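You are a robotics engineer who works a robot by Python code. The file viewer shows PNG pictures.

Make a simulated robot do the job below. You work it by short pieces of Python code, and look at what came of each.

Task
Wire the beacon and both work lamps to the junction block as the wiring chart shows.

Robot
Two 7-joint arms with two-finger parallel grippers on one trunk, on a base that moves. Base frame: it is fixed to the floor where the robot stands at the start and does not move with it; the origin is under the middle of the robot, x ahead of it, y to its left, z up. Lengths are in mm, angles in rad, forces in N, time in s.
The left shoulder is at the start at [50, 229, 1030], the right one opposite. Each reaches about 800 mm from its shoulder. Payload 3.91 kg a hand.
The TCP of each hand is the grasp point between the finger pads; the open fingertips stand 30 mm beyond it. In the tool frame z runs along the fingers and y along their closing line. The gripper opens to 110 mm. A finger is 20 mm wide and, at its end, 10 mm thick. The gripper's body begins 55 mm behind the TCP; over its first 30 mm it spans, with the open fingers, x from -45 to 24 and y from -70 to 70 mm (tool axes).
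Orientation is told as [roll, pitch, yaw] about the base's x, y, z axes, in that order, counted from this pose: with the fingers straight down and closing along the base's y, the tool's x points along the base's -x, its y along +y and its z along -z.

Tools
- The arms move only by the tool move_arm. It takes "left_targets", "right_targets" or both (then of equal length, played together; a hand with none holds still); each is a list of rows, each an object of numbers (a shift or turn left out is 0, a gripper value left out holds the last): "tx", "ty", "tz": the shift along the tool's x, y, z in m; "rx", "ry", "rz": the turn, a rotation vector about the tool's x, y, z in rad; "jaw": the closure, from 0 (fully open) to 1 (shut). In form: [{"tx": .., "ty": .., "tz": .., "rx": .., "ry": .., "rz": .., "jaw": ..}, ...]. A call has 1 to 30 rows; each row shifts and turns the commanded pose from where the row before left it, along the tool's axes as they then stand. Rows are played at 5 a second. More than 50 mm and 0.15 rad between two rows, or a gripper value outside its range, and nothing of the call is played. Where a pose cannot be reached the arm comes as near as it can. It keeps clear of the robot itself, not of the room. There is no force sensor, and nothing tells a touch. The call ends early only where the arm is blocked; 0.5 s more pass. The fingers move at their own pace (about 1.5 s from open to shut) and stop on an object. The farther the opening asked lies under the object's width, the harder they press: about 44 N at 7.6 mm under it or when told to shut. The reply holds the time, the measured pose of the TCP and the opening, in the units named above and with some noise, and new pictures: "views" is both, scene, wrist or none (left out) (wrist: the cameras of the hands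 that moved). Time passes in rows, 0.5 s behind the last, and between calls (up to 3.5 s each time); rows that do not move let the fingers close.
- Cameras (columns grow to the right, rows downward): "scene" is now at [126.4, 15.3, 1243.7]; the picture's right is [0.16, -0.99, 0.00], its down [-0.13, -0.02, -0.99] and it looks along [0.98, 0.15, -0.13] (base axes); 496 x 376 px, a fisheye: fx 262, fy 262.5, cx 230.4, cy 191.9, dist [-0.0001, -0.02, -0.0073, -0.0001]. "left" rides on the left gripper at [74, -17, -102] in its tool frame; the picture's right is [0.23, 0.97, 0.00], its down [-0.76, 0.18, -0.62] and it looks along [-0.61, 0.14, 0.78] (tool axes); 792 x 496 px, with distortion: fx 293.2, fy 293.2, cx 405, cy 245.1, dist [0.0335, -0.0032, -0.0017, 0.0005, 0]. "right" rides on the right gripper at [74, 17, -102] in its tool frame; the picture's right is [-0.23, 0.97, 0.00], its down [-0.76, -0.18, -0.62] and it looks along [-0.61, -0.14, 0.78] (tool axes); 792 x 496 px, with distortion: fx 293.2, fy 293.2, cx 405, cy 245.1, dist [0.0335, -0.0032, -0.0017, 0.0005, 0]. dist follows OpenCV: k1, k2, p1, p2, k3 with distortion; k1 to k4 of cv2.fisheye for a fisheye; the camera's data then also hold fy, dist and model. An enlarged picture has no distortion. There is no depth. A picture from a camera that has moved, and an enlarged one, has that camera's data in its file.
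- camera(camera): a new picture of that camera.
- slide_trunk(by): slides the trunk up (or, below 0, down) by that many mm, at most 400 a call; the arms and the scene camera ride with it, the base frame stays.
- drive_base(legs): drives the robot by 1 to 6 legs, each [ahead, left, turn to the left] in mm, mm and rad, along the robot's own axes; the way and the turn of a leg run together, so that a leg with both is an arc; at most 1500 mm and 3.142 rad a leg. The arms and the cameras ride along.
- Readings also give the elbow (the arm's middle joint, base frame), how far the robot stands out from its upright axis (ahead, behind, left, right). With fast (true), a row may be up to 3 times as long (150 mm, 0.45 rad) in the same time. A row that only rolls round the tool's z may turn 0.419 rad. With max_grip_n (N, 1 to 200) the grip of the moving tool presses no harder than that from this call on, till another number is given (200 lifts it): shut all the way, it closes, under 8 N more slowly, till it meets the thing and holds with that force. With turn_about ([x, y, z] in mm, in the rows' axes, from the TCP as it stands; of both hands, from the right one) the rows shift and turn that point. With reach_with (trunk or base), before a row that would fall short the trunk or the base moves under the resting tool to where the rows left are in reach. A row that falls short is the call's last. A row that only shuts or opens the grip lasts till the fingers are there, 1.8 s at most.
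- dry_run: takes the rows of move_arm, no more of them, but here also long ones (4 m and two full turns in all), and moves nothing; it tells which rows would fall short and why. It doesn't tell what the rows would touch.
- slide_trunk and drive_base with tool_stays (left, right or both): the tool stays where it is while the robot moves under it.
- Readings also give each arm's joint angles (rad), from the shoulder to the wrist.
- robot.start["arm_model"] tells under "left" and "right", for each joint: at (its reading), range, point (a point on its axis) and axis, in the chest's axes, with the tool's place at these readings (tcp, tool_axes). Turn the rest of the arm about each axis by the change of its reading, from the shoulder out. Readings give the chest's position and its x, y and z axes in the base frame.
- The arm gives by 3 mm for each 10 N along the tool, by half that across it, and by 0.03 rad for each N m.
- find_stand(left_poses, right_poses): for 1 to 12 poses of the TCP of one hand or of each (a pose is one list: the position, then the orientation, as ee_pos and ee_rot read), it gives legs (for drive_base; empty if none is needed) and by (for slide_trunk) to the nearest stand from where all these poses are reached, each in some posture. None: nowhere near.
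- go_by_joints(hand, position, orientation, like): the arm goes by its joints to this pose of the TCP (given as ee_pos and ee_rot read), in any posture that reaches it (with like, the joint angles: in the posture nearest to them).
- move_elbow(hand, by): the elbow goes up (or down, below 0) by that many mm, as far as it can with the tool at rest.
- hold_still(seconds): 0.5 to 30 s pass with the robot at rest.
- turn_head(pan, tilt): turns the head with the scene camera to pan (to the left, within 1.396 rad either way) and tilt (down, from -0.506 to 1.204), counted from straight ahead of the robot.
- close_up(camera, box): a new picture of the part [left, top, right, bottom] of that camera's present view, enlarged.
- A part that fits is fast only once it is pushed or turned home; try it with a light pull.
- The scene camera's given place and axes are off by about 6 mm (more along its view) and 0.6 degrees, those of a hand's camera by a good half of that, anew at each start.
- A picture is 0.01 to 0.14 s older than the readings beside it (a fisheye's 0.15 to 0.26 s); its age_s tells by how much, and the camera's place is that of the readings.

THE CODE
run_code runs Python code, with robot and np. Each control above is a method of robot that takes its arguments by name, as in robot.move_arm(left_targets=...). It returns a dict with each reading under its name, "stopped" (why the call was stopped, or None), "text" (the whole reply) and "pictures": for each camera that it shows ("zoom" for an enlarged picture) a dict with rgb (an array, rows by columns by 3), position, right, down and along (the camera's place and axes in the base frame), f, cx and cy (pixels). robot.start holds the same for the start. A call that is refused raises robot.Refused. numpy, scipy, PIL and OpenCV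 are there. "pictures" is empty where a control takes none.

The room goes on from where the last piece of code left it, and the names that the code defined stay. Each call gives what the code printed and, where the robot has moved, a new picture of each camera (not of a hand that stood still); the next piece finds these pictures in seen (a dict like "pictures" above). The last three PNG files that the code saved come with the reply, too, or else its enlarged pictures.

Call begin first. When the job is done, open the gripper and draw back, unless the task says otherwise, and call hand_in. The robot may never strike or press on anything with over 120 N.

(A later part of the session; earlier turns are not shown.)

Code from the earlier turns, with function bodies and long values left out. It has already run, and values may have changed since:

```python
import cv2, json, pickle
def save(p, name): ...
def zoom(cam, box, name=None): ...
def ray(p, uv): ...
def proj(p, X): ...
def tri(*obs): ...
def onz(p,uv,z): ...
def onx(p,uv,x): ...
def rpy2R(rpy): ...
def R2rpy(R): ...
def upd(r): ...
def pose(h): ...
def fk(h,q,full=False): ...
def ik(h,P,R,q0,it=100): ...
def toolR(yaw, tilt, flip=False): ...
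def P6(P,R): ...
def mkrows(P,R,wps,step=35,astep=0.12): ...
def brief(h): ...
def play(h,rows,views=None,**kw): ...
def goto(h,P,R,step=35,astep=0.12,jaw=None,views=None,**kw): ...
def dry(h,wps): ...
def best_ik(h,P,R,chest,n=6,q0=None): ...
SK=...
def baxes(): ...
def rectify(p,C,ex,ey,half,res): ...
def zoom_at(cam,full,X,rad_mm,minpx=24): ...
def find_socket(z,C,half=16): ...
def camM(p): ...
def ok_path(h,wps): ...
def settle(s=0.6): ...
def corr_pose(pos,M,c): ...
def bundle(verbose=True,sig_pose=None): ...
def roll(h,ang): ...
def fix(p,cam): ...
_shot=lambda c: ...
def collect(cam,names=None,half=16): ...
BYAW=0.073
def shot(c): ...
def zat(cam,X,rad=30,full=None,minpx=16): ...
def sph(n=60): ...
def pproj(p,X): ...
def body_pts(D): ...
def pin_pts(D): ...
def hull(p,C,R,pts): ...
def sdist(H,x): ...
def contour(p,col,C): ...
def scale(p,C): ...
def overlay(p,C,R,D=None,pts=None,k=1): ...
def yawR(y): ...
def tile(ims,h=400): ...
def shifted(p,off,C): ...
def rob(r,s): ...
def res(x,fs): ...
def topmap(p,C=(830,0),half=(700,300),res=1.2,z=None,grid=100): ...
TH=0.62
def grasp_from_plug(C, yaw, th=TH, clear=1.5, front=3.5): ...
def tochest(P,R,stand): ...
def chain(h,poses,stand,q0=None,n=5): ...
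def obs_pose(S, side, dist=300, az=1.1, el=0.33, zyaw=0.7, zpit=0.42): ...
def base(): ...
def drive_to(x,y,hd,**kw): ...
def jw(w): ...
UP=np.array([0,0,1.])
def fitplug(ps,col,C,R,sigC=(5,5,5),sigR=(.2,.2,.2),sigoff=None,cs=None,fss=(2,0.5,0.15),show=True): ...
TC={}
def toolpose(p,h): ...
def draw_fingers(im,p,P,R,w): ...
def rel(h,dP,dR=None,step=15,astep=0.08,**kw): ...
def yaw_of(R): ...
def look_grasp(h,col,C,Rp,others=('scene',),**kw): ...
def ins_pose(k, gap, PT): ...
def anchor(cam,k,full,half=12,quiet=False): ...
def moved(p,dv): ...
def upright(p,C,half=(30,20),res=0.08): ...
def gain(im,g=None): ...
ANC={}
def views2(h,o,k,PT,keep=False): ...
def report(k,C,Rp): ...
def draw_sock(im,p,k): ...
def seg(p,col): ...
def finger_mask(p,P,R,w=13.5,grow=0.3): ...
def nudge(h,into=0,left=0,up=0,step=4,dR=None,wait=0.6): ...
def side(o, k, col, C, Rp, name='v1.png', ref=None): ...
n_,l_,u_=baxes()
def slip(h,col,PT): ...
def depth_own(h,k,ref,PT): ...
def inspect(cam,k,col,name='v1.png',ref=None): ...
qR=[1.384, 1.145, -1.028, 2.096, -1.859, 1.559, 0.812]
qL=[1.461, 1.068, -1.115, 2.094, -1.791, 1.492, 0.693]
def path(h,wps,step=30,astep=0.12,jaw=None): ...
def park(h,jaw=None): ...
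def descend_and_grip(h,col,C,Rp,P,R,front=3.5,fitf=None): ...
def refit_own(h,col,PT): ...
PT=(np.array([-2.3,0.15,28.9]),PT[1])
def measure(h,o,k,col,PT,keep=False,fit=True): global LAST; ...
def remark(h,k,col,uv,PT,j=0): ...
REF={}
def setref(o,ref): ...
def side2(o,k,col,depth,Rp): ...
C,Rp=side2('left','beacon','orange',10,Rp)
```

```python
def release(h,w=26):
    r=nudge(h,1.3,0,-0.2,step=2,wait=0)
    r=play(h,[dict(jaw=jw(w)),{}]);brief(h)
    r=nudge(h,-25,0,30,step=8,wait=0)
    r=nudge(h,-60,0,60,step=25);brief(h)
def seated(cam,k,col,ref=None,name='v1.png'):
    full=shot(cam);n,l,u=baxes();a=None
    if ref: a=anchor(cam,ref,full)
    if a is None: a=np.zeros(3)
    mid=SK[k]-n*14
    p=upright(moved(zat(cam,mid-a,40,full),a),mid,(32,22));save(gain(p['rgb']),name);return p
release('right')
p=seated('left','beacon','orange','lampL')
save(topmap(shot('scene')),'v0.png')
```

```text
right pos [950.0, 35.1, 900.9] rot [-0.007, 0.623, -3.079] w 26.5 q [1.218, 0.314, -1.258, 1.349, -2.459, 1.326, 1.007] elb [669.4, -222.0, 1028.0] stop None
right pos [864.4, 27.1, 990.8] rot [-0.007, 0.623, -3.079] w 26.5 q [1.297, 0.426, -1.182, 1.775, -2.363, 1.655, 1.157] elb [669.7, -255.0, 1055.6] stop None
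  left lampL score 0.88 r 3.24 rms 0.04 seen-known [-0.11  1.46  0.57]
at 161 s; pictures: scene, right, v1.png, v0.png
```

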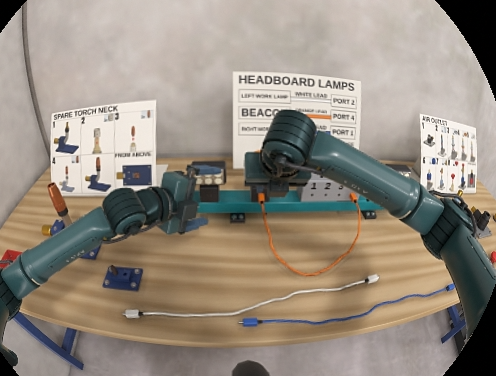

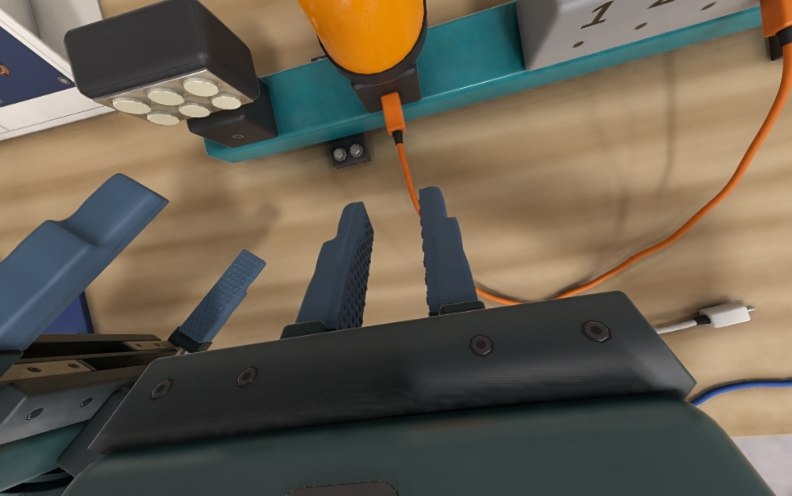

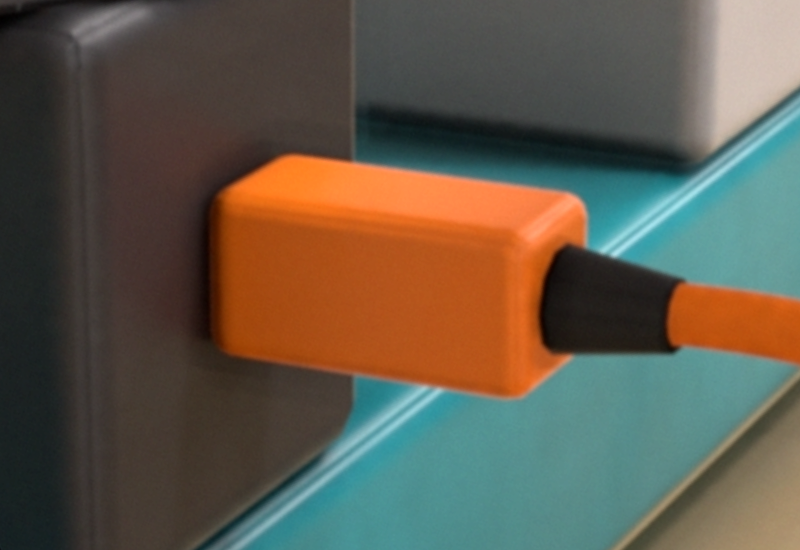

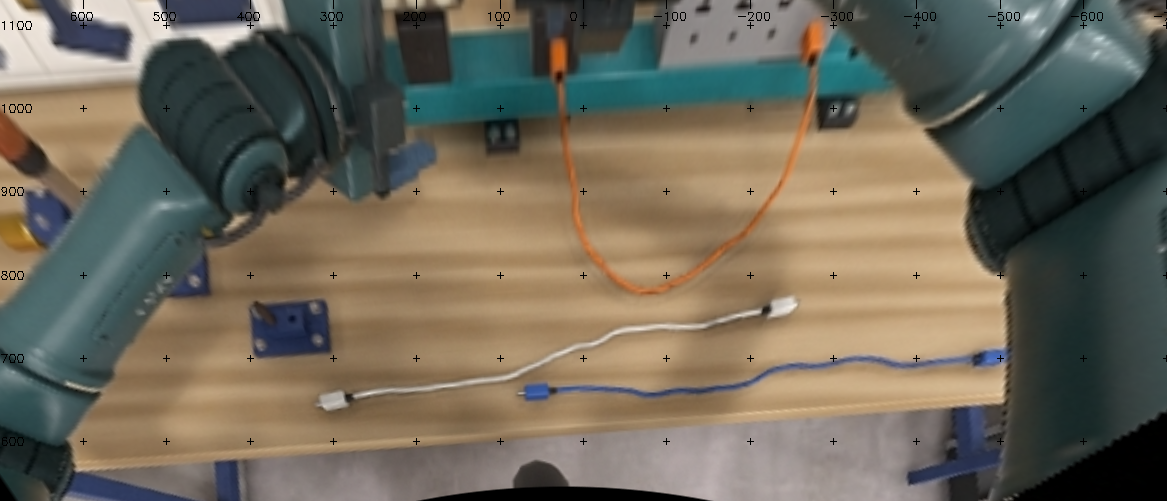

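```python
G=grasp_from_plug([650,300,809.3],1.7);I=ins_pose('lampL',0,PT);O=obs_pose(SK['lampL'],1,dist=300)
stand=(305,175,0.073,1130)
chain('right',[G,I],stand,qR);chain('left',[O],stand,qL);print(O[0])
r=park('left');r=park('right')
r=drive_to(305,175,0.073)
F={c:shot(c) for c in ['left','right','scene']}
C=np.array([650,300,809.3])
ps=[zat(c,C,32,F[c]) for c in F]
for j,p in enumerate(ps): save(p,f'v{j}.png')
```

```text
[ 1.11  0.37 -1.53  1.86 -1.92  0.95 -0.18] err 0.000 margin 0.65 elbow z 998
   [ 1.4   0.3  -1.55  1.36 -2.29  1.22  1.18] err 0.000 margin 0.57 elbow z 1079
   [ 0.84  0.72 -0.98  1.87 -2.43  0.66  1.96] err 0.000 margin 0.43 elbow z 976
[858.18 295.6  947.6 ]
left pos [746.1, 327.4, 1075.0] rot [-0.006, 0.547, 3.013] w 109.8 q [1.475, 1.08, -1.07, 2.164, -1.794, 1.581, 0.826] elb [488.6, 570.2, 1128.9] stop None
right pos [782.1, -140.6, 1078.6] rot [0.001, 0.549, -2.861] w 26.5 q [1.33, 1.035, -0.89, 2.157, -1.833, 1.665, 0.794] elb [569.7, -408.9, 1102.6] stop None
base [304.3  173.     0.07] [304.0, 174.2, 0.078] stop None
at 169 s; pictures: scene, right, left, v0.png, v1.png, v2.png
```

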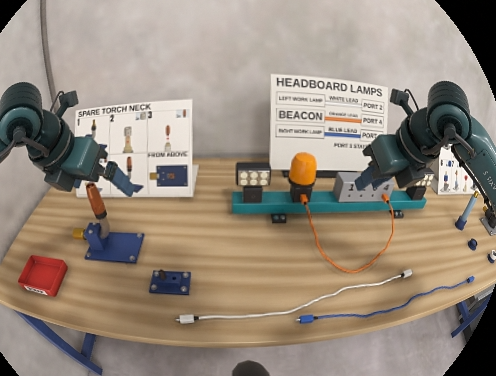

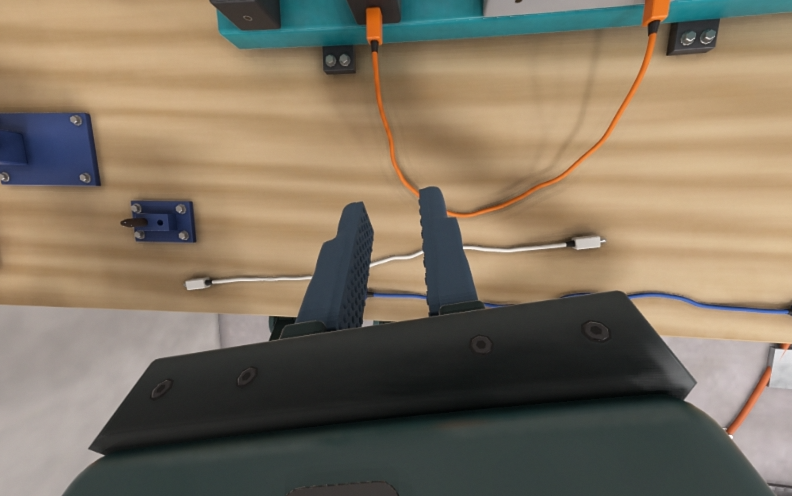

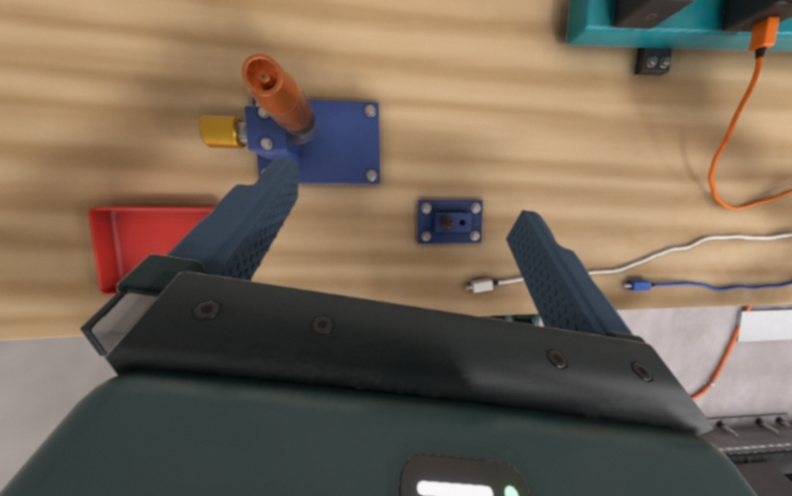

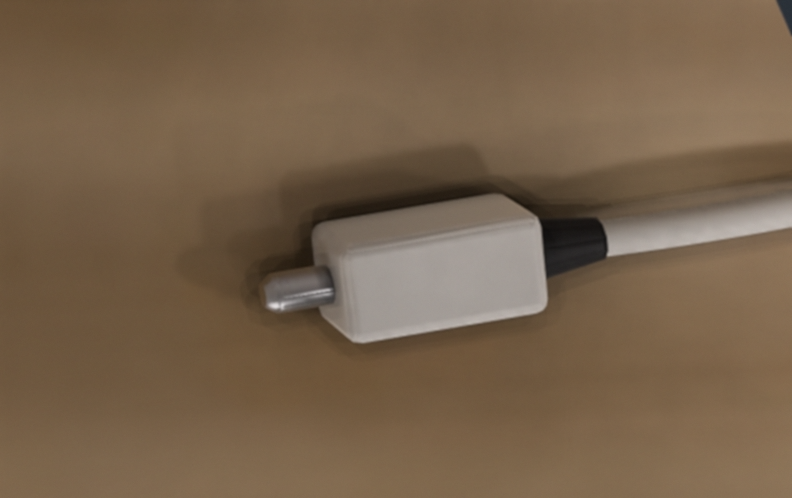

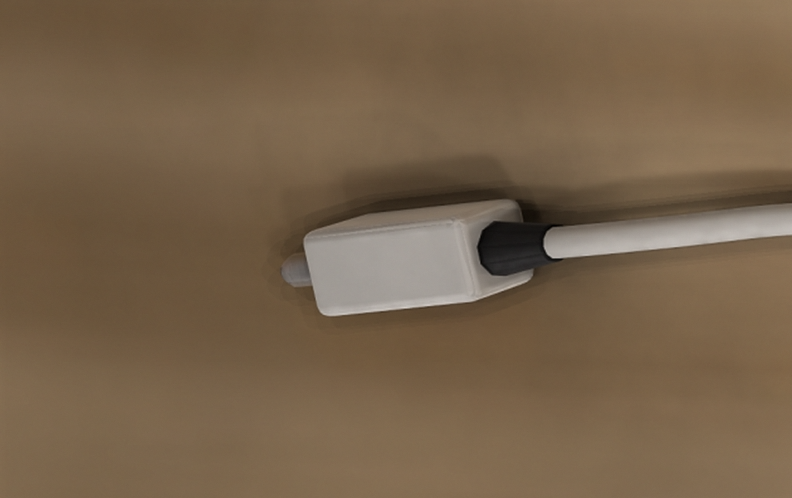

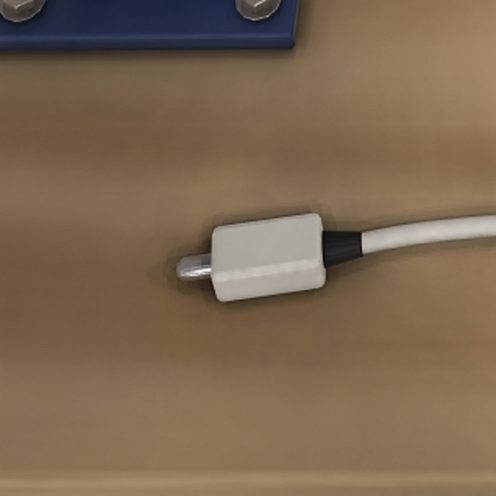

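```python
WT=0.69
def seg(p,col):
    im=cv2.GaussianBlur(p['rgb'],(0,0),1.0).astype(float)+1;r,g,b=im[...,0],im[...,1],im[...,2]
    if col=='white': m=(b/r>WT)&(b/r<1.12)&(im.mean(2)>55)
    elif col=='orange': m=(g/r<0.62)&(b/r<0.45)&(r>30)
    else: m=(b/r>1.95)&(b/g>1.5)&(b>35)
    return cv2.morphologyEx(m.astype(np.uint8),cv2.MORPH_OPEN,np.ones((3,3),np.uint8))
C,Rp=fitplug(ps,'white',C,yawR(1.7),sigoff=[1,1,2],show=False)
G=grasp_from_plug(C,yaw_of(Rp));print(G[0])
r=path('left',[([680,500,1130],toolR(-0.3,0.55,True))])
r=path('right',[(G[0]+[0,-80,150],toolR(1.2,TH,True)),(G[0]+UP*90,G[1])],jaw=jw(28))
r=path('right',[(G[0]+UP*40,G[1])],step=15);settle()
C,Rp,P,R=look_grasp('right','white',C,Rp,sigR=(.02,.02,.2))
print('to go',grasp_from_plug(C,yaw_of(Rp))[0]-P)
```

```text
plug [648.19 295.54 810.26] rpy [0.005, 0.003, 1.777] offs [-0.43 -0.06  0.48 -0.95  0.73  1.4 ]
[651.28 280.79 834.98]
left pos [681.1, 501.8, 1130.9] rot [-0.001, 0.554, 2.844] w 109.8 q [1.522, 1.356, -0.908, 2.173, -1.473, 1.585, 0.466] elb [395.8, 710.3, 1143.2] stop None
right pos [652.4, 280.8, 926.5] rot [-0.001, 0.619, -1.366] w 28.4 q [1.124, 0.353, -1.269, 1.934, -1.778, 1.234, -0.239] elb [650.9, -117.6, 1011.6] stop None
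right pos [651.2, 279.6, 874.0] rot [-0.001, 0.619, -1.366] w 28.4 q [1.037, 0.363, -1.333, 1.892, -1.861, 1.152, -0.298] elb [634.4, -120.4, 985.5] stop None
plug [648.38 296.87 810.33] rpy [-0.006, 0.005, 1.779] offs [ 0. -0.]
tcp(cam) [651.12 280.01 875.5 ] plug in tool [-23.87   0.86  62.99] offset world [ -2.75  16.87 -65.17]
to go [  0.37   2.12 -40.44]
at 176 s; pictures: scene, right, left, v0.png, v1.png
```

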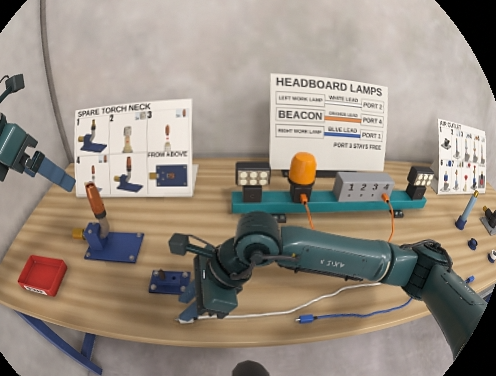

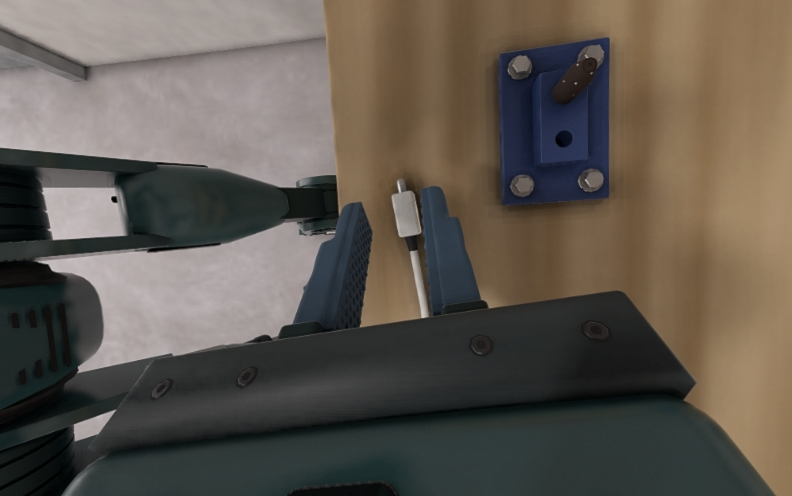

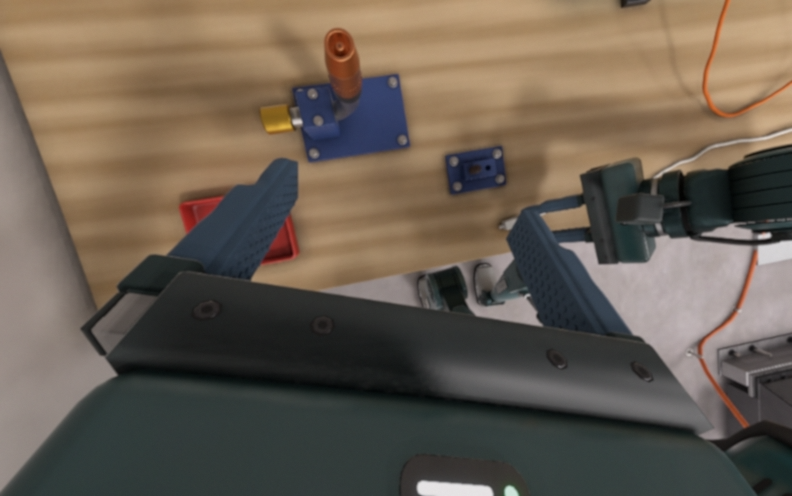

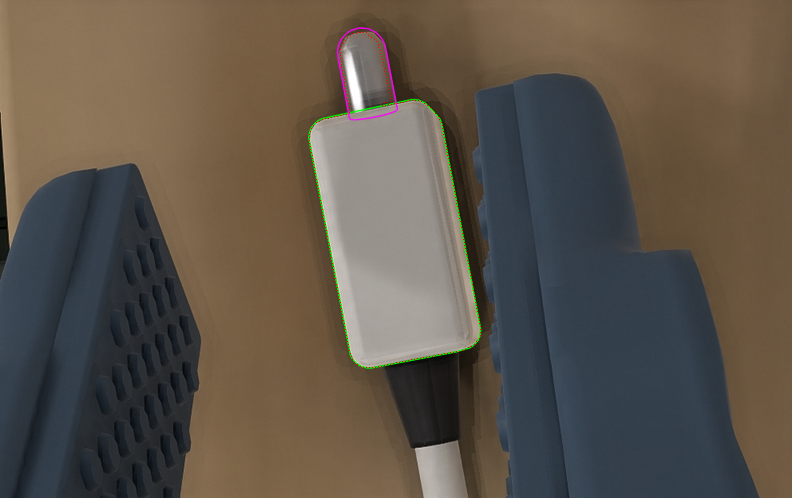

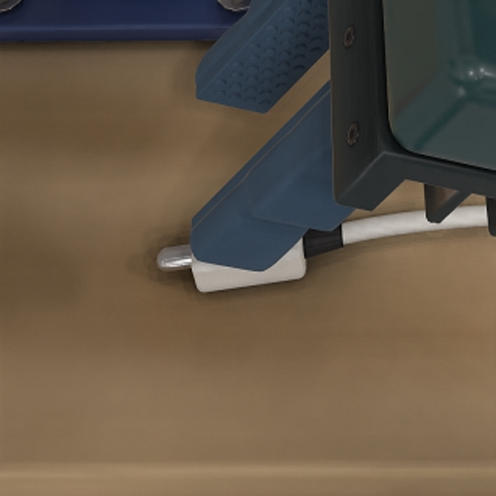

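```python
def fitw(h,col,bias):
    def f(C,Rp):
        C,Rp,P,R=look_grasp(h,col,C,Rp,others=(),sigR=(.02,.02,.2))
        z=0.5*(C[2]-bias)+0.5*808.8;o=P+R@TC[h][0];C=o+(C-o)*(z-o[2])/(C[2]-o[2])
        return C,Rp,P,R
    return f
C=C-UP*1.3
PT=descend_and_grip('right','white',C,Rp,P,R,fitf=fitw('right','white',1.2));print(PT[0])
PT=refit_own('right','white',PT)
```

```text
right pos [651.0, 281.4, 837.0] rot [-0.001, 0.619, -1.366] w 28.4 q [0.979, 0.356, -1.375, 1.836, -1.909, 1.093, -0.349] elb [626.7, -123.9, 968.3] stop None
plug [647.84 297.41 808.38] rpy [0.004, 0.002, 1.778] offs [-0. -0.]
tcp(cam) [651.29 282.98 836.81] plug in tool [-4.4  -0.37 31.76] offset world [ -3.45  14.42 -28.43]
to go [-0.4  -0.31 -4.09]
plug [647.57 296.81 808.83] rpy [0.011, -0.001, 1.779] offs [-0.  0.]
tcp(cam) [650.11 282.29 833.24] plug in tool [-2.11  0.59 28.43] offset world [ -2.54  14.52 -24.41]
right pos [650.3, 283.1, 832.8] rot [0.0, 0.623, -1.366] w 12.6 q [0.97, 0.36, -1.379, 1.833, -1.916, 1.082, -0.356] elb [624.2, -121.3, 965.3] stop None
right pos [650.4, 280.7, 857.4] rot [0.0, 0.625, -1.363] w 12.6 q [1.007, 0.361, -1.351, 1.869, -1.885, 1.122, -0.323] elb [630.9, -123.8, 976.8] stop None
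[-2.44  0.   28.96]
plug [648.05 295.62 832.26] rpy [0.001, -0.002, 1.779] offs [-0.  0.]
plug in tool [-2.32  0.09 29.03]
at 182 s; pictures: scene, right, v0.png, v1.png
```

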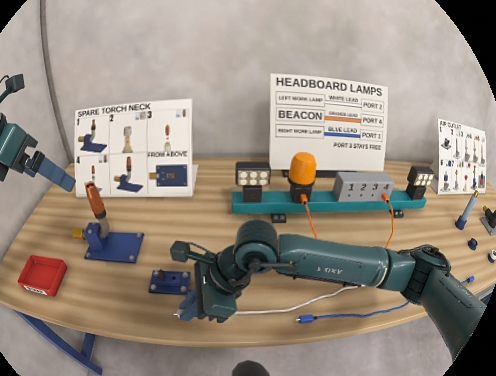

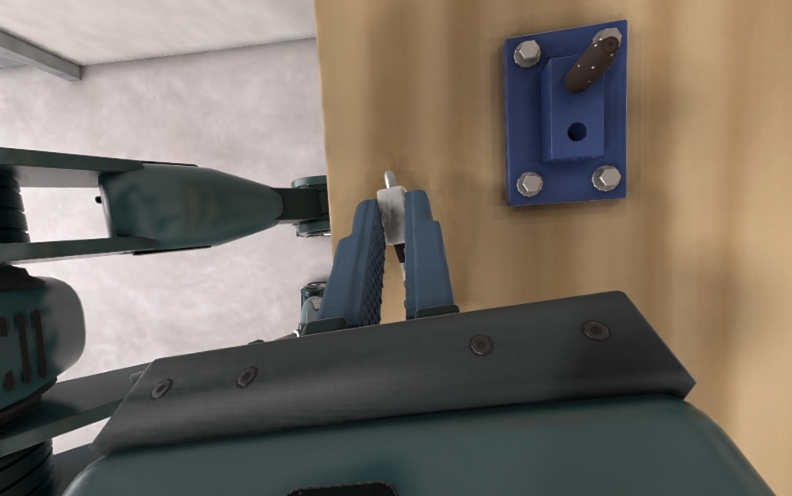

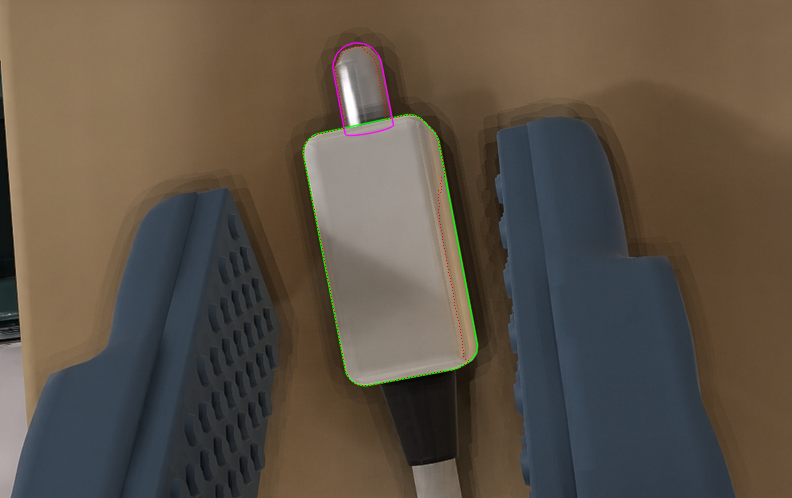

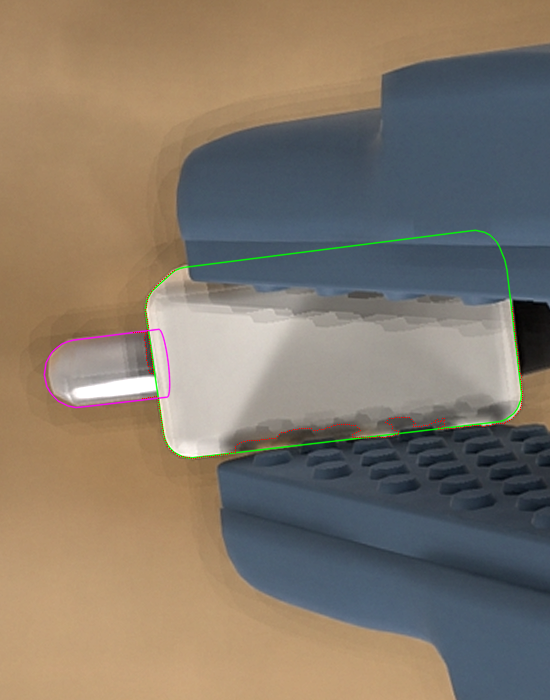

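```python
PT=(np.array([-2.35,0.13,29.0]),PT[1])
I=ins_pose('lampL',28,PT)
r=path('right',[([660,272,905],toolR(1.72,TH,True)),([745,250,910],toolR(1.25,TH,True)),([840,200,905],toolR(0.6,TH,True)),I],step=15,astep=0.08)
O=obs_pose(SK['lampL'],1,dist=305)
r=path('left',[([750,370,1080],O[1]),(O[0]+[-30,15,60],O[1]),O],step=25);settle()
e,C,Rp,PT1=measure('right','left','lampL','white',PT)
```

```text
right pos [901.8, 167.8, 903.1] rot [0.005, 0.623, -3.061] w 12.5 q [1.11, 0.286, -1.162, 1.487, -2.58, 1.459, 1.03] elb [650.7, -102.6, 1004.3] stop None
left pos [854.8, 298.6, 946.2] rot [1.145, 0.002, -2.196] w 109.8 q [0.965, 0.787, -1.162, 1.881, -2.478, 0.579, 2.121] elb [519.5, 625.7, 1009.9] stop None
  right lampL score 0.88 r 3.27 rms 0.04 seen-known [-0.07  0.97 -0.71]
  left lampL score 0.91 r 3.26 rms 0.03 seen-known [ 0.03 -0.38 -0.61]
by own camera and grip:
TIP: into -27.48 left 0.78 up 1.26 | roll -0.004 pitch(down) -0.002 yaw 0.005
plug [916.19 168.39 877.89] rpy [-0.005, 0.023, 0.079] offs [-0. -0.  0.  0.]
TIP: into -27.61 left 0.90 up 0.89 | roll -0.005 pitch(down) 0.023 yaw 0.006
plug in tool [-2.32  0.01 28.75]
at 193 s; pictures: scene, right, left, v0.png, v1.png
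```

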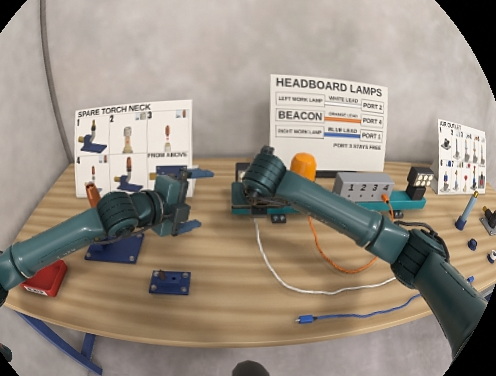

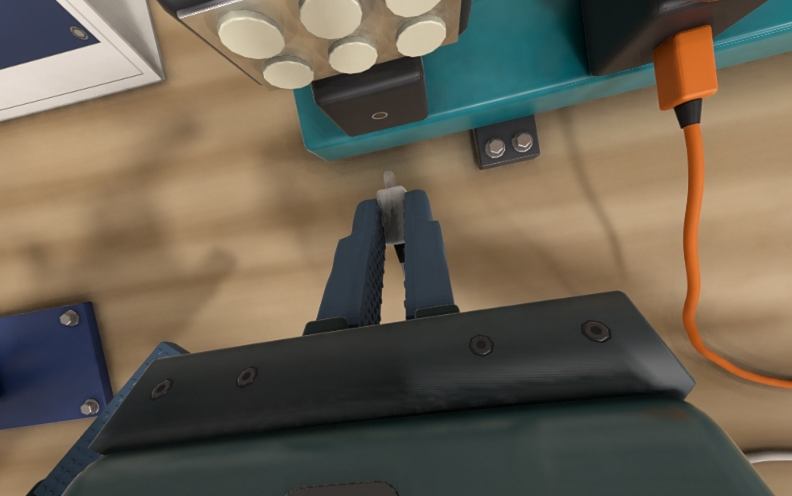

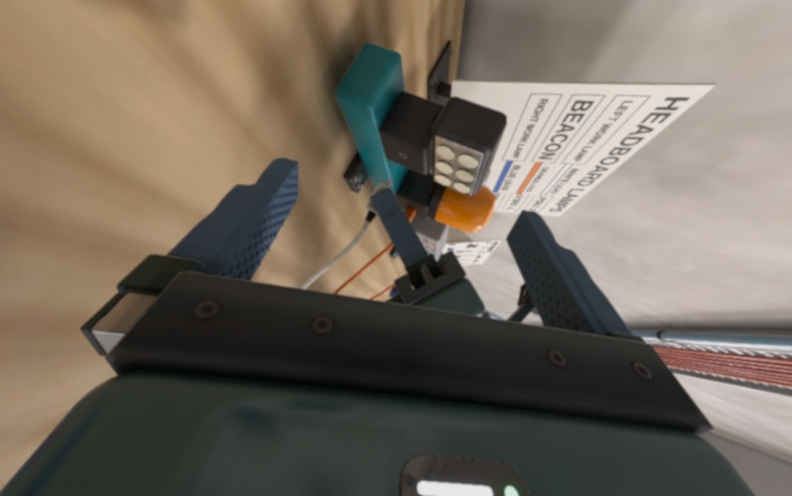

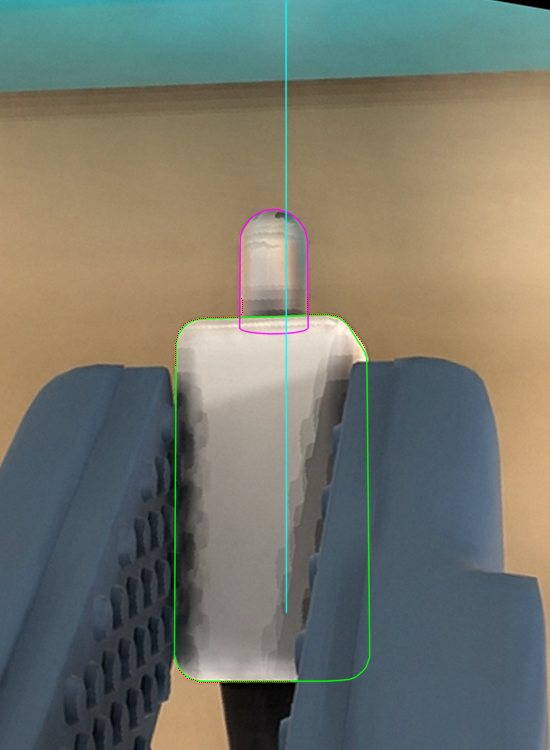

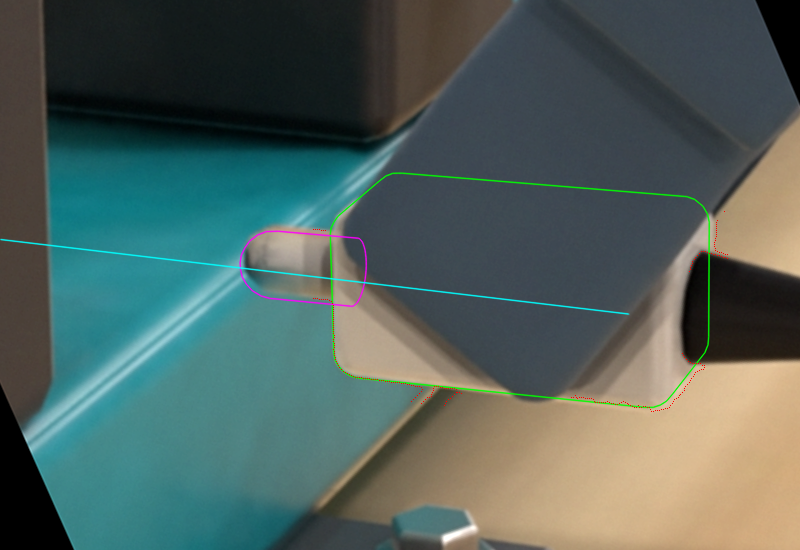

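```python
r=nudge('right',19.5,-0.8,-1.2);brief('right')
e,C,Rp,PT1=measure('right','left','lampL','white',PT,fit=False)
```

```text
right pos [921.1, 167.1, 903.0] rot [0.005, 0.623, -3.06] w 12.5 q [1.127, 0.258, -1.161, 1.393, -2.571, 1.408, 0.988] elb [653.2, -92.3, 1010.1] stop None
  right lampL score 0.57 r 3.19 rms 0.04 seen-known [ 0.01 -0.11  2.67]
  left lampL score 0.89 r 3.26 rms 0.04 seen-known [ 0.03 -0.35 -0.6 ]
by own camera and grip:
TIP: into -7.94 left 0.32 up -0.22 | roll -0.004 pitch(down) -0.003 yaw 0.004
at 195 s; pictures: scene, right, v0.png, v1.png
```

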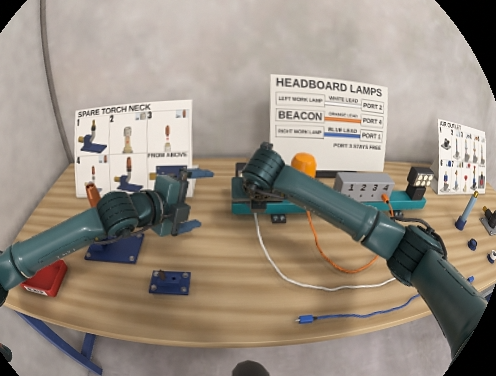

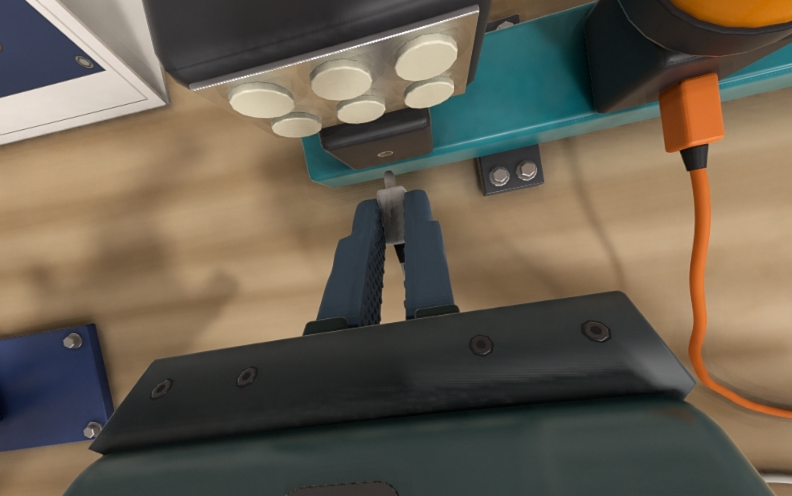

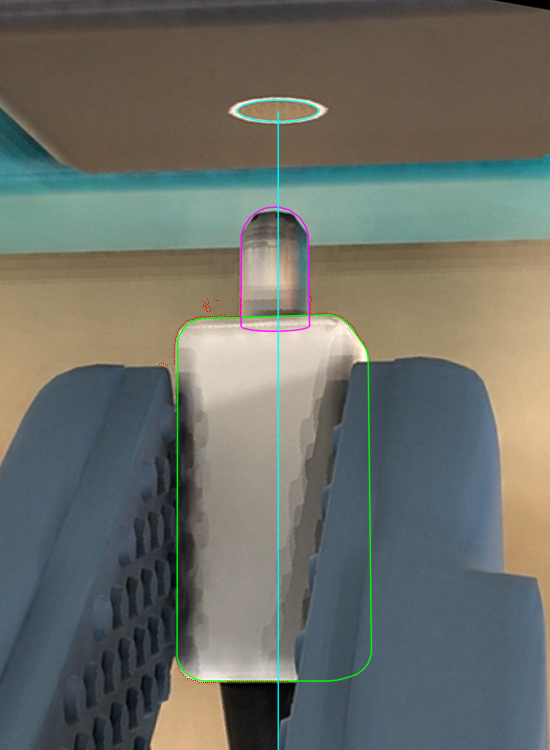

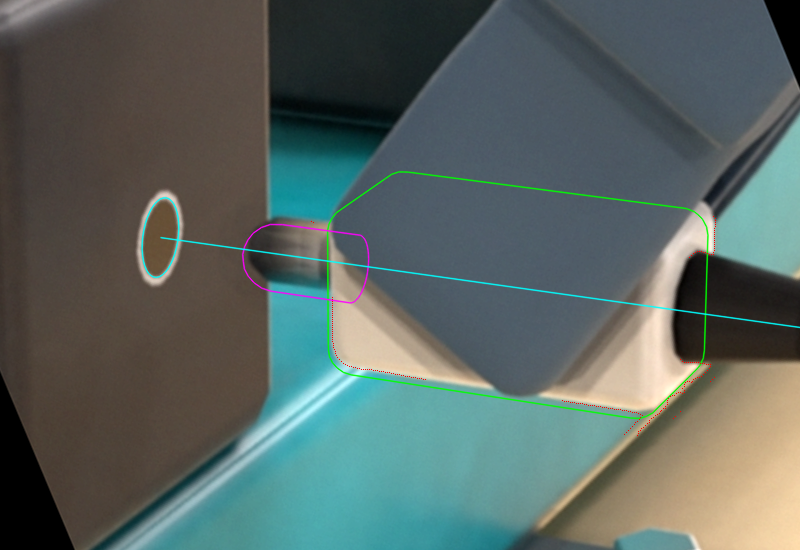

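```python
setref('left','beacon') if False else None
r=nudge('right',6,-0.35,-0.4);brief('right')
e,C,Rp,PT1=measure('right','left','lampL','white',PT,fit=False)
```

```text
right pos [927.1, 168.0, 900.8] rot [0.007, 0.622, -3.061] w 12.5 q [1.133, 0.251, -1.159, 1.367, -2.567, 1.396, 0.976] elb [657.5, -87.3, 1010.1] stop None
  right lampL score 0.42 r 3.21 rms 0.04 seen-known [-0.05  0.62  2.39]
  (old anchor for right )
  left lampL score 0.85 r 3.26 rms 0.03 seen-known [ 0.03 -0.37 -0.63]
by own camera and grip:
TIP: into -2.97 left 0.62 up -0.39 | roll -0.003 pitch(down) -0.001 yaw 0.004
at 196 s; pictures: scene, right, v0.png, v1.png
```

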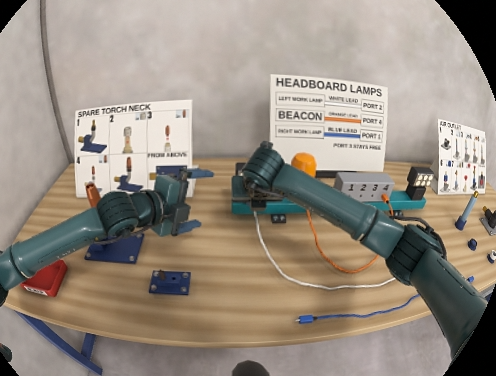

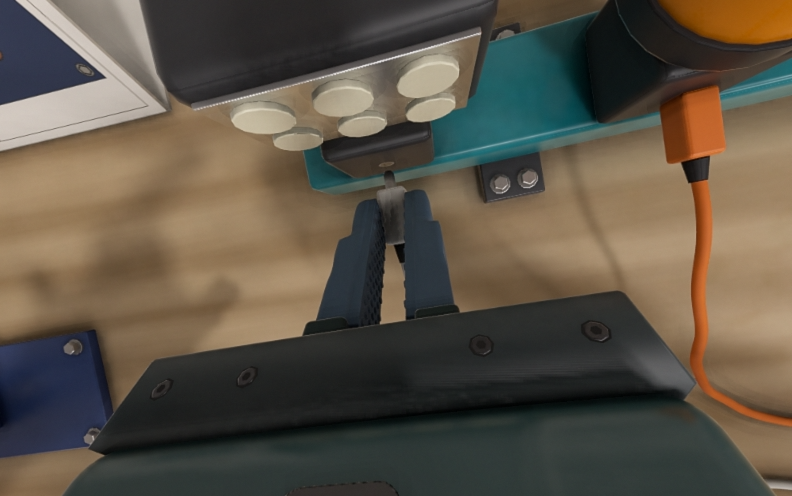

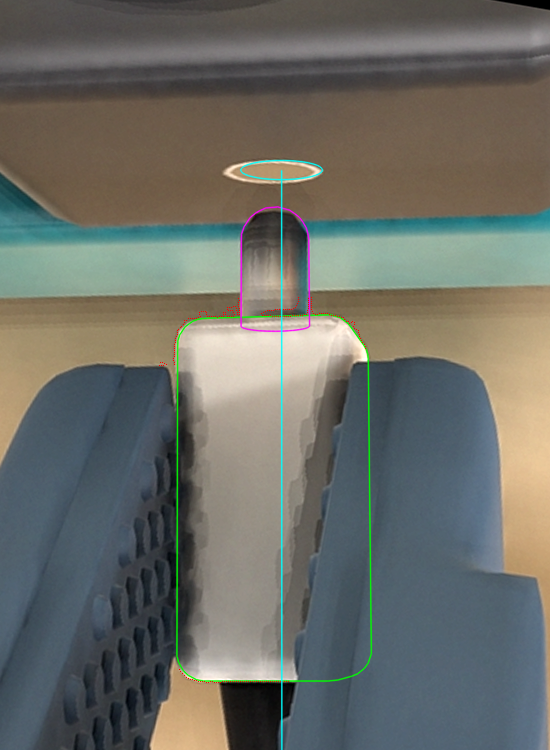

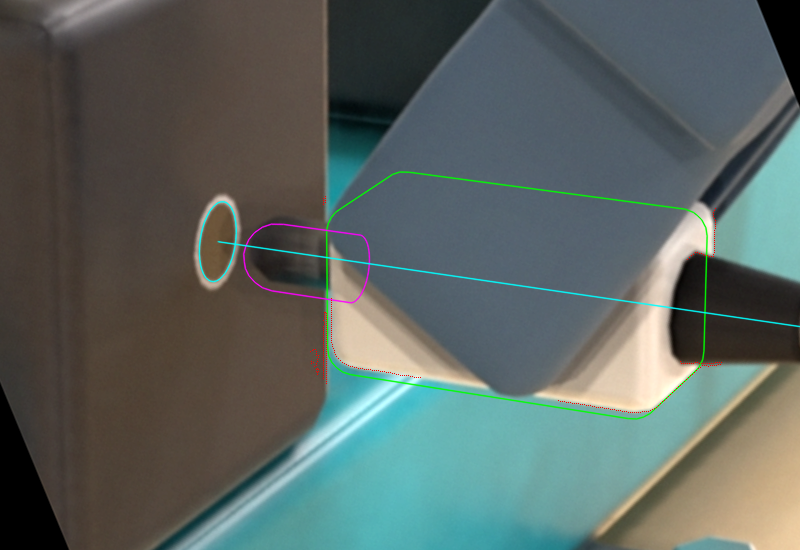

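```python
def sideview(o,k,name='v1.png',track=None,depths=(10,)):
    # side picture with the outline of a plug at the given depths; the picture is held to a patch of the board
    full=shot(o);a=ANC[o];n,l,u=baxes();mid=SK[k]-n*14
    p=upright(moved(zat(o,mid-a,40,full),a),mid,(36,26))
    g=cv2.cvtColor(p['rgb'],cv2.COLOR_RGB2GRAY).astype(np.float32)
    if track is not None:
        g0,(x0,y0,x1,y1)=track
        m=cv2.matchTemplate(g[max(0,y0-30):y1+30,max(0,x0-30):x1+30],g0[y0:y1,x0:x1],cv2.TM_CCOEFF_NORMED)
        iy,ix=np.unravel_index(m.argmax(),m.shape);dx=ix-min(30,x0);dy=iy-min(30,y0)
        print('sway px',dx,dy,'match %.2f'%m.max());p['cx']+=dx;p['cy']+=dy
    im=gain(p['rgb'])
    for d in depths: im=overlay(dict(p,rgb=im),SK[k]-n*(23.7-d),yawR(BYAW))
    save(draw_sock(im,p,k),name);return g,p
g0,_=sideview('left','lampL','v0.png')
r=nudge('right',4,0,-0.1,step=1.5,wait=0)
r=nudge('right',5,0,-0.5,step=1.5);brief('right')
g,p=sideview('left','lampL','v1.png',depths=(4,))
```

```text
right pos [934.6, 168.9, 900.9] rot [0.005, 0.62, -3.063] w 12.5 q [1.143, 0.234, -1.157, 1.319, -2.56, 1.381, 0.958] elb [657.3, -86.1, 1014.5] stop None
at 199 s; pictures: scene, right, v0.png, v1.png
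```

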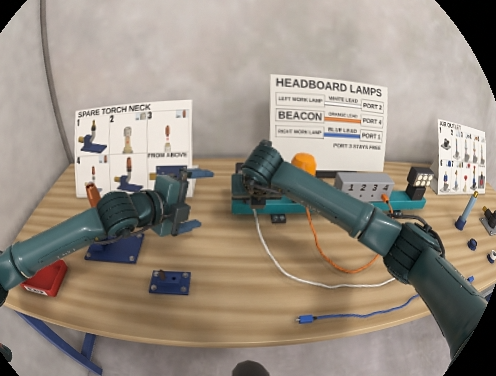

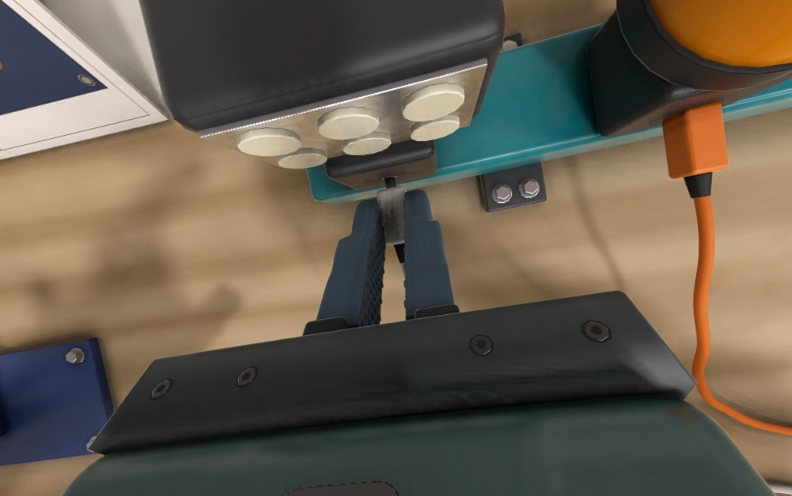

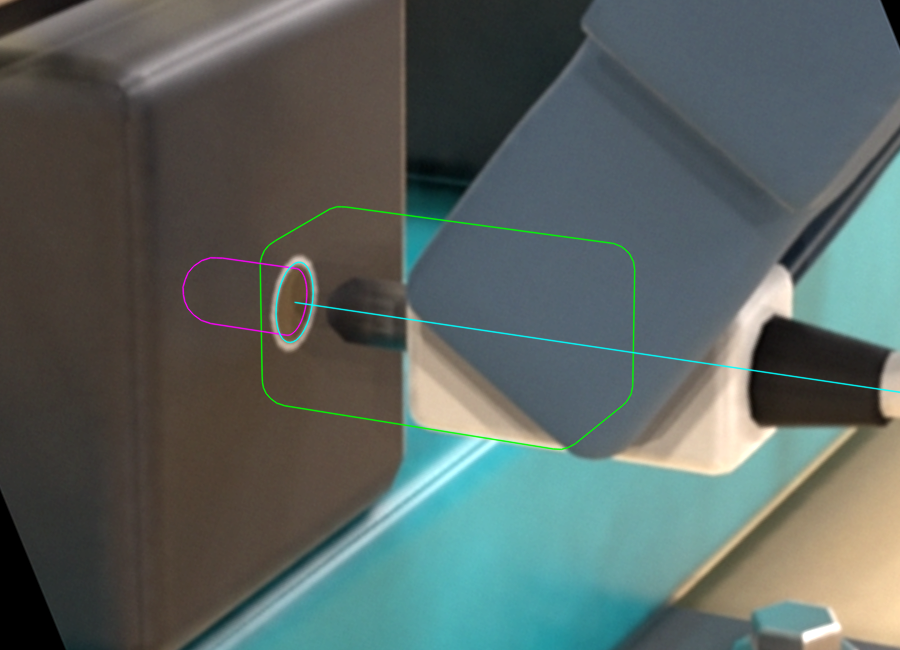

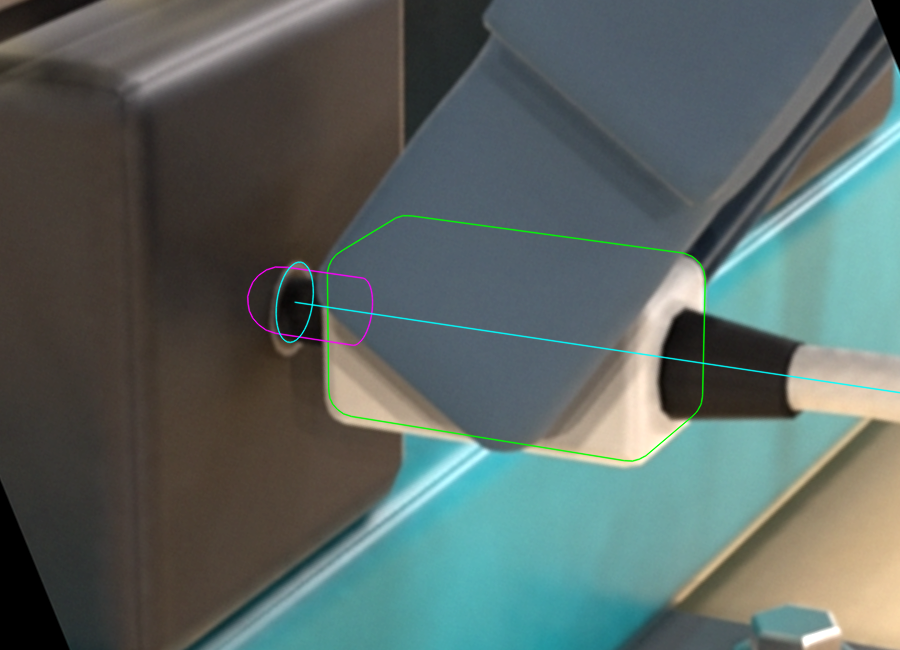

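```python
TR=(g0,(340,430,460,540))
r=nudge('right',9,0,-1.3,step=1.5);brief('right')
g,p=sideview('left','lampL','v0.png',track=TR)
r=nudge('right',1.5,0,-0.2,step=1.5);brief('right')
g,p=sideview('left','lampL','v1.png',track=TR)
```

```text
right pos [940.3, 170.6, 901.2] rot [0.007, 0.615, -3.061] w 12.5 q [1.152, 0.22, -1.155, 1.279, -2.553, 1.365, 0.941] elb [655.6, -82.3, 1016.9] stop None
sway px -2 5 match 0.99
right pos [940.4, 170.7, 901.3] rot [0.008, 0.613, -3.061] w 12.5 q [1.154, 0.218, -1.155, 1.276, -2.55, 1.367, 0.937] elb [657.8, -79.0, 1016.2] stop None
sway px 6 -9 match 0.99
at 202 s; pictures: scene, right, v0.png, v1.png
```

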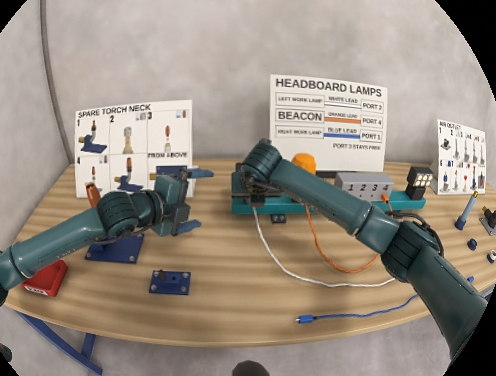

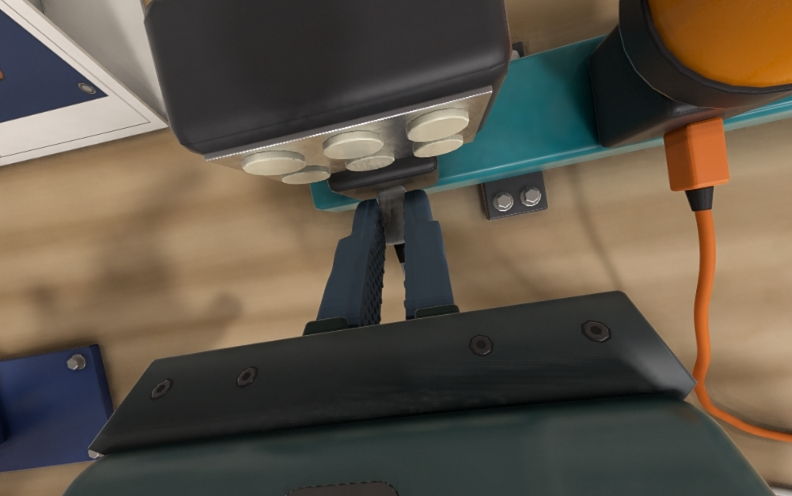

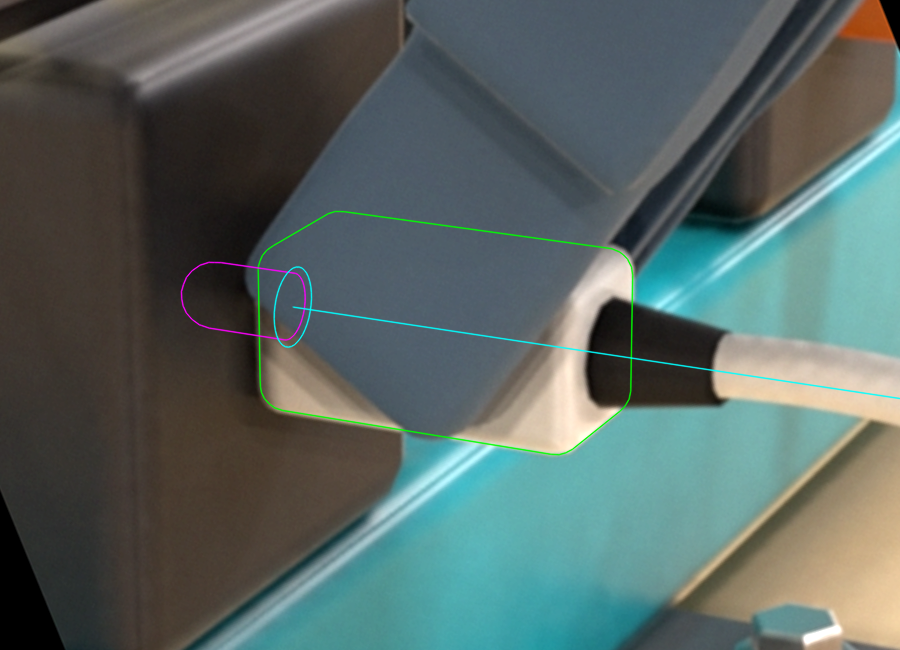

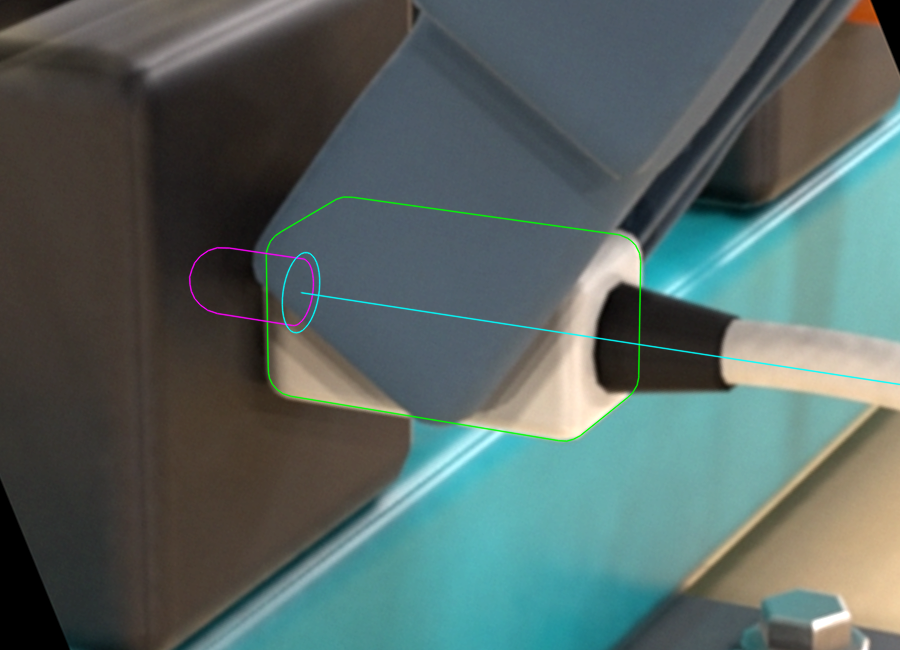

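```python
r=nudge('right',-6,0,1.8,step=2,wait=0)
r=nudge('right',-2,0,0.3,step=2);brief('right')
g,p=sideview('left','lampL','v0.png',track=TR)
release('right')
g,p=sideview('left','lampL','v1.png',track=TR)
save(topmap(shot('scene')),'v2.png')
```

```text
right pos [940.0, 170.5, 900.8] rot [0.004, 0.626, -3.061] w 12.5 q [1.147, 0.229, -1.159, 1.3, -2.564, 1.361, 0.951] elb [657.3, -80.6, 1014.3] stop None
sway px -22 -8 match 0.98
right pos [939.8, 170.3, 900.7] rot [0.004, 0.617, -3.061] w 26.8 q [1.148, 0.227, -1.157, 1.295, -2.557, 1.365, 0.946] elb [657.2, -82.6, 1016.3] stop None
right pos [854.0, 163.1, 991.0] rot [0.002, 0.619, -3.063] w 26.8 q [1.23, 0.337, -1.117, 1.728, -2.447, 1.702, 1.108] elb [659.9, -113.4, 1041.3] stop None
sway px -23 -7 match 0.99
at 208 s; pictures: scene, right, v0.png, v1.png, v2.png
```

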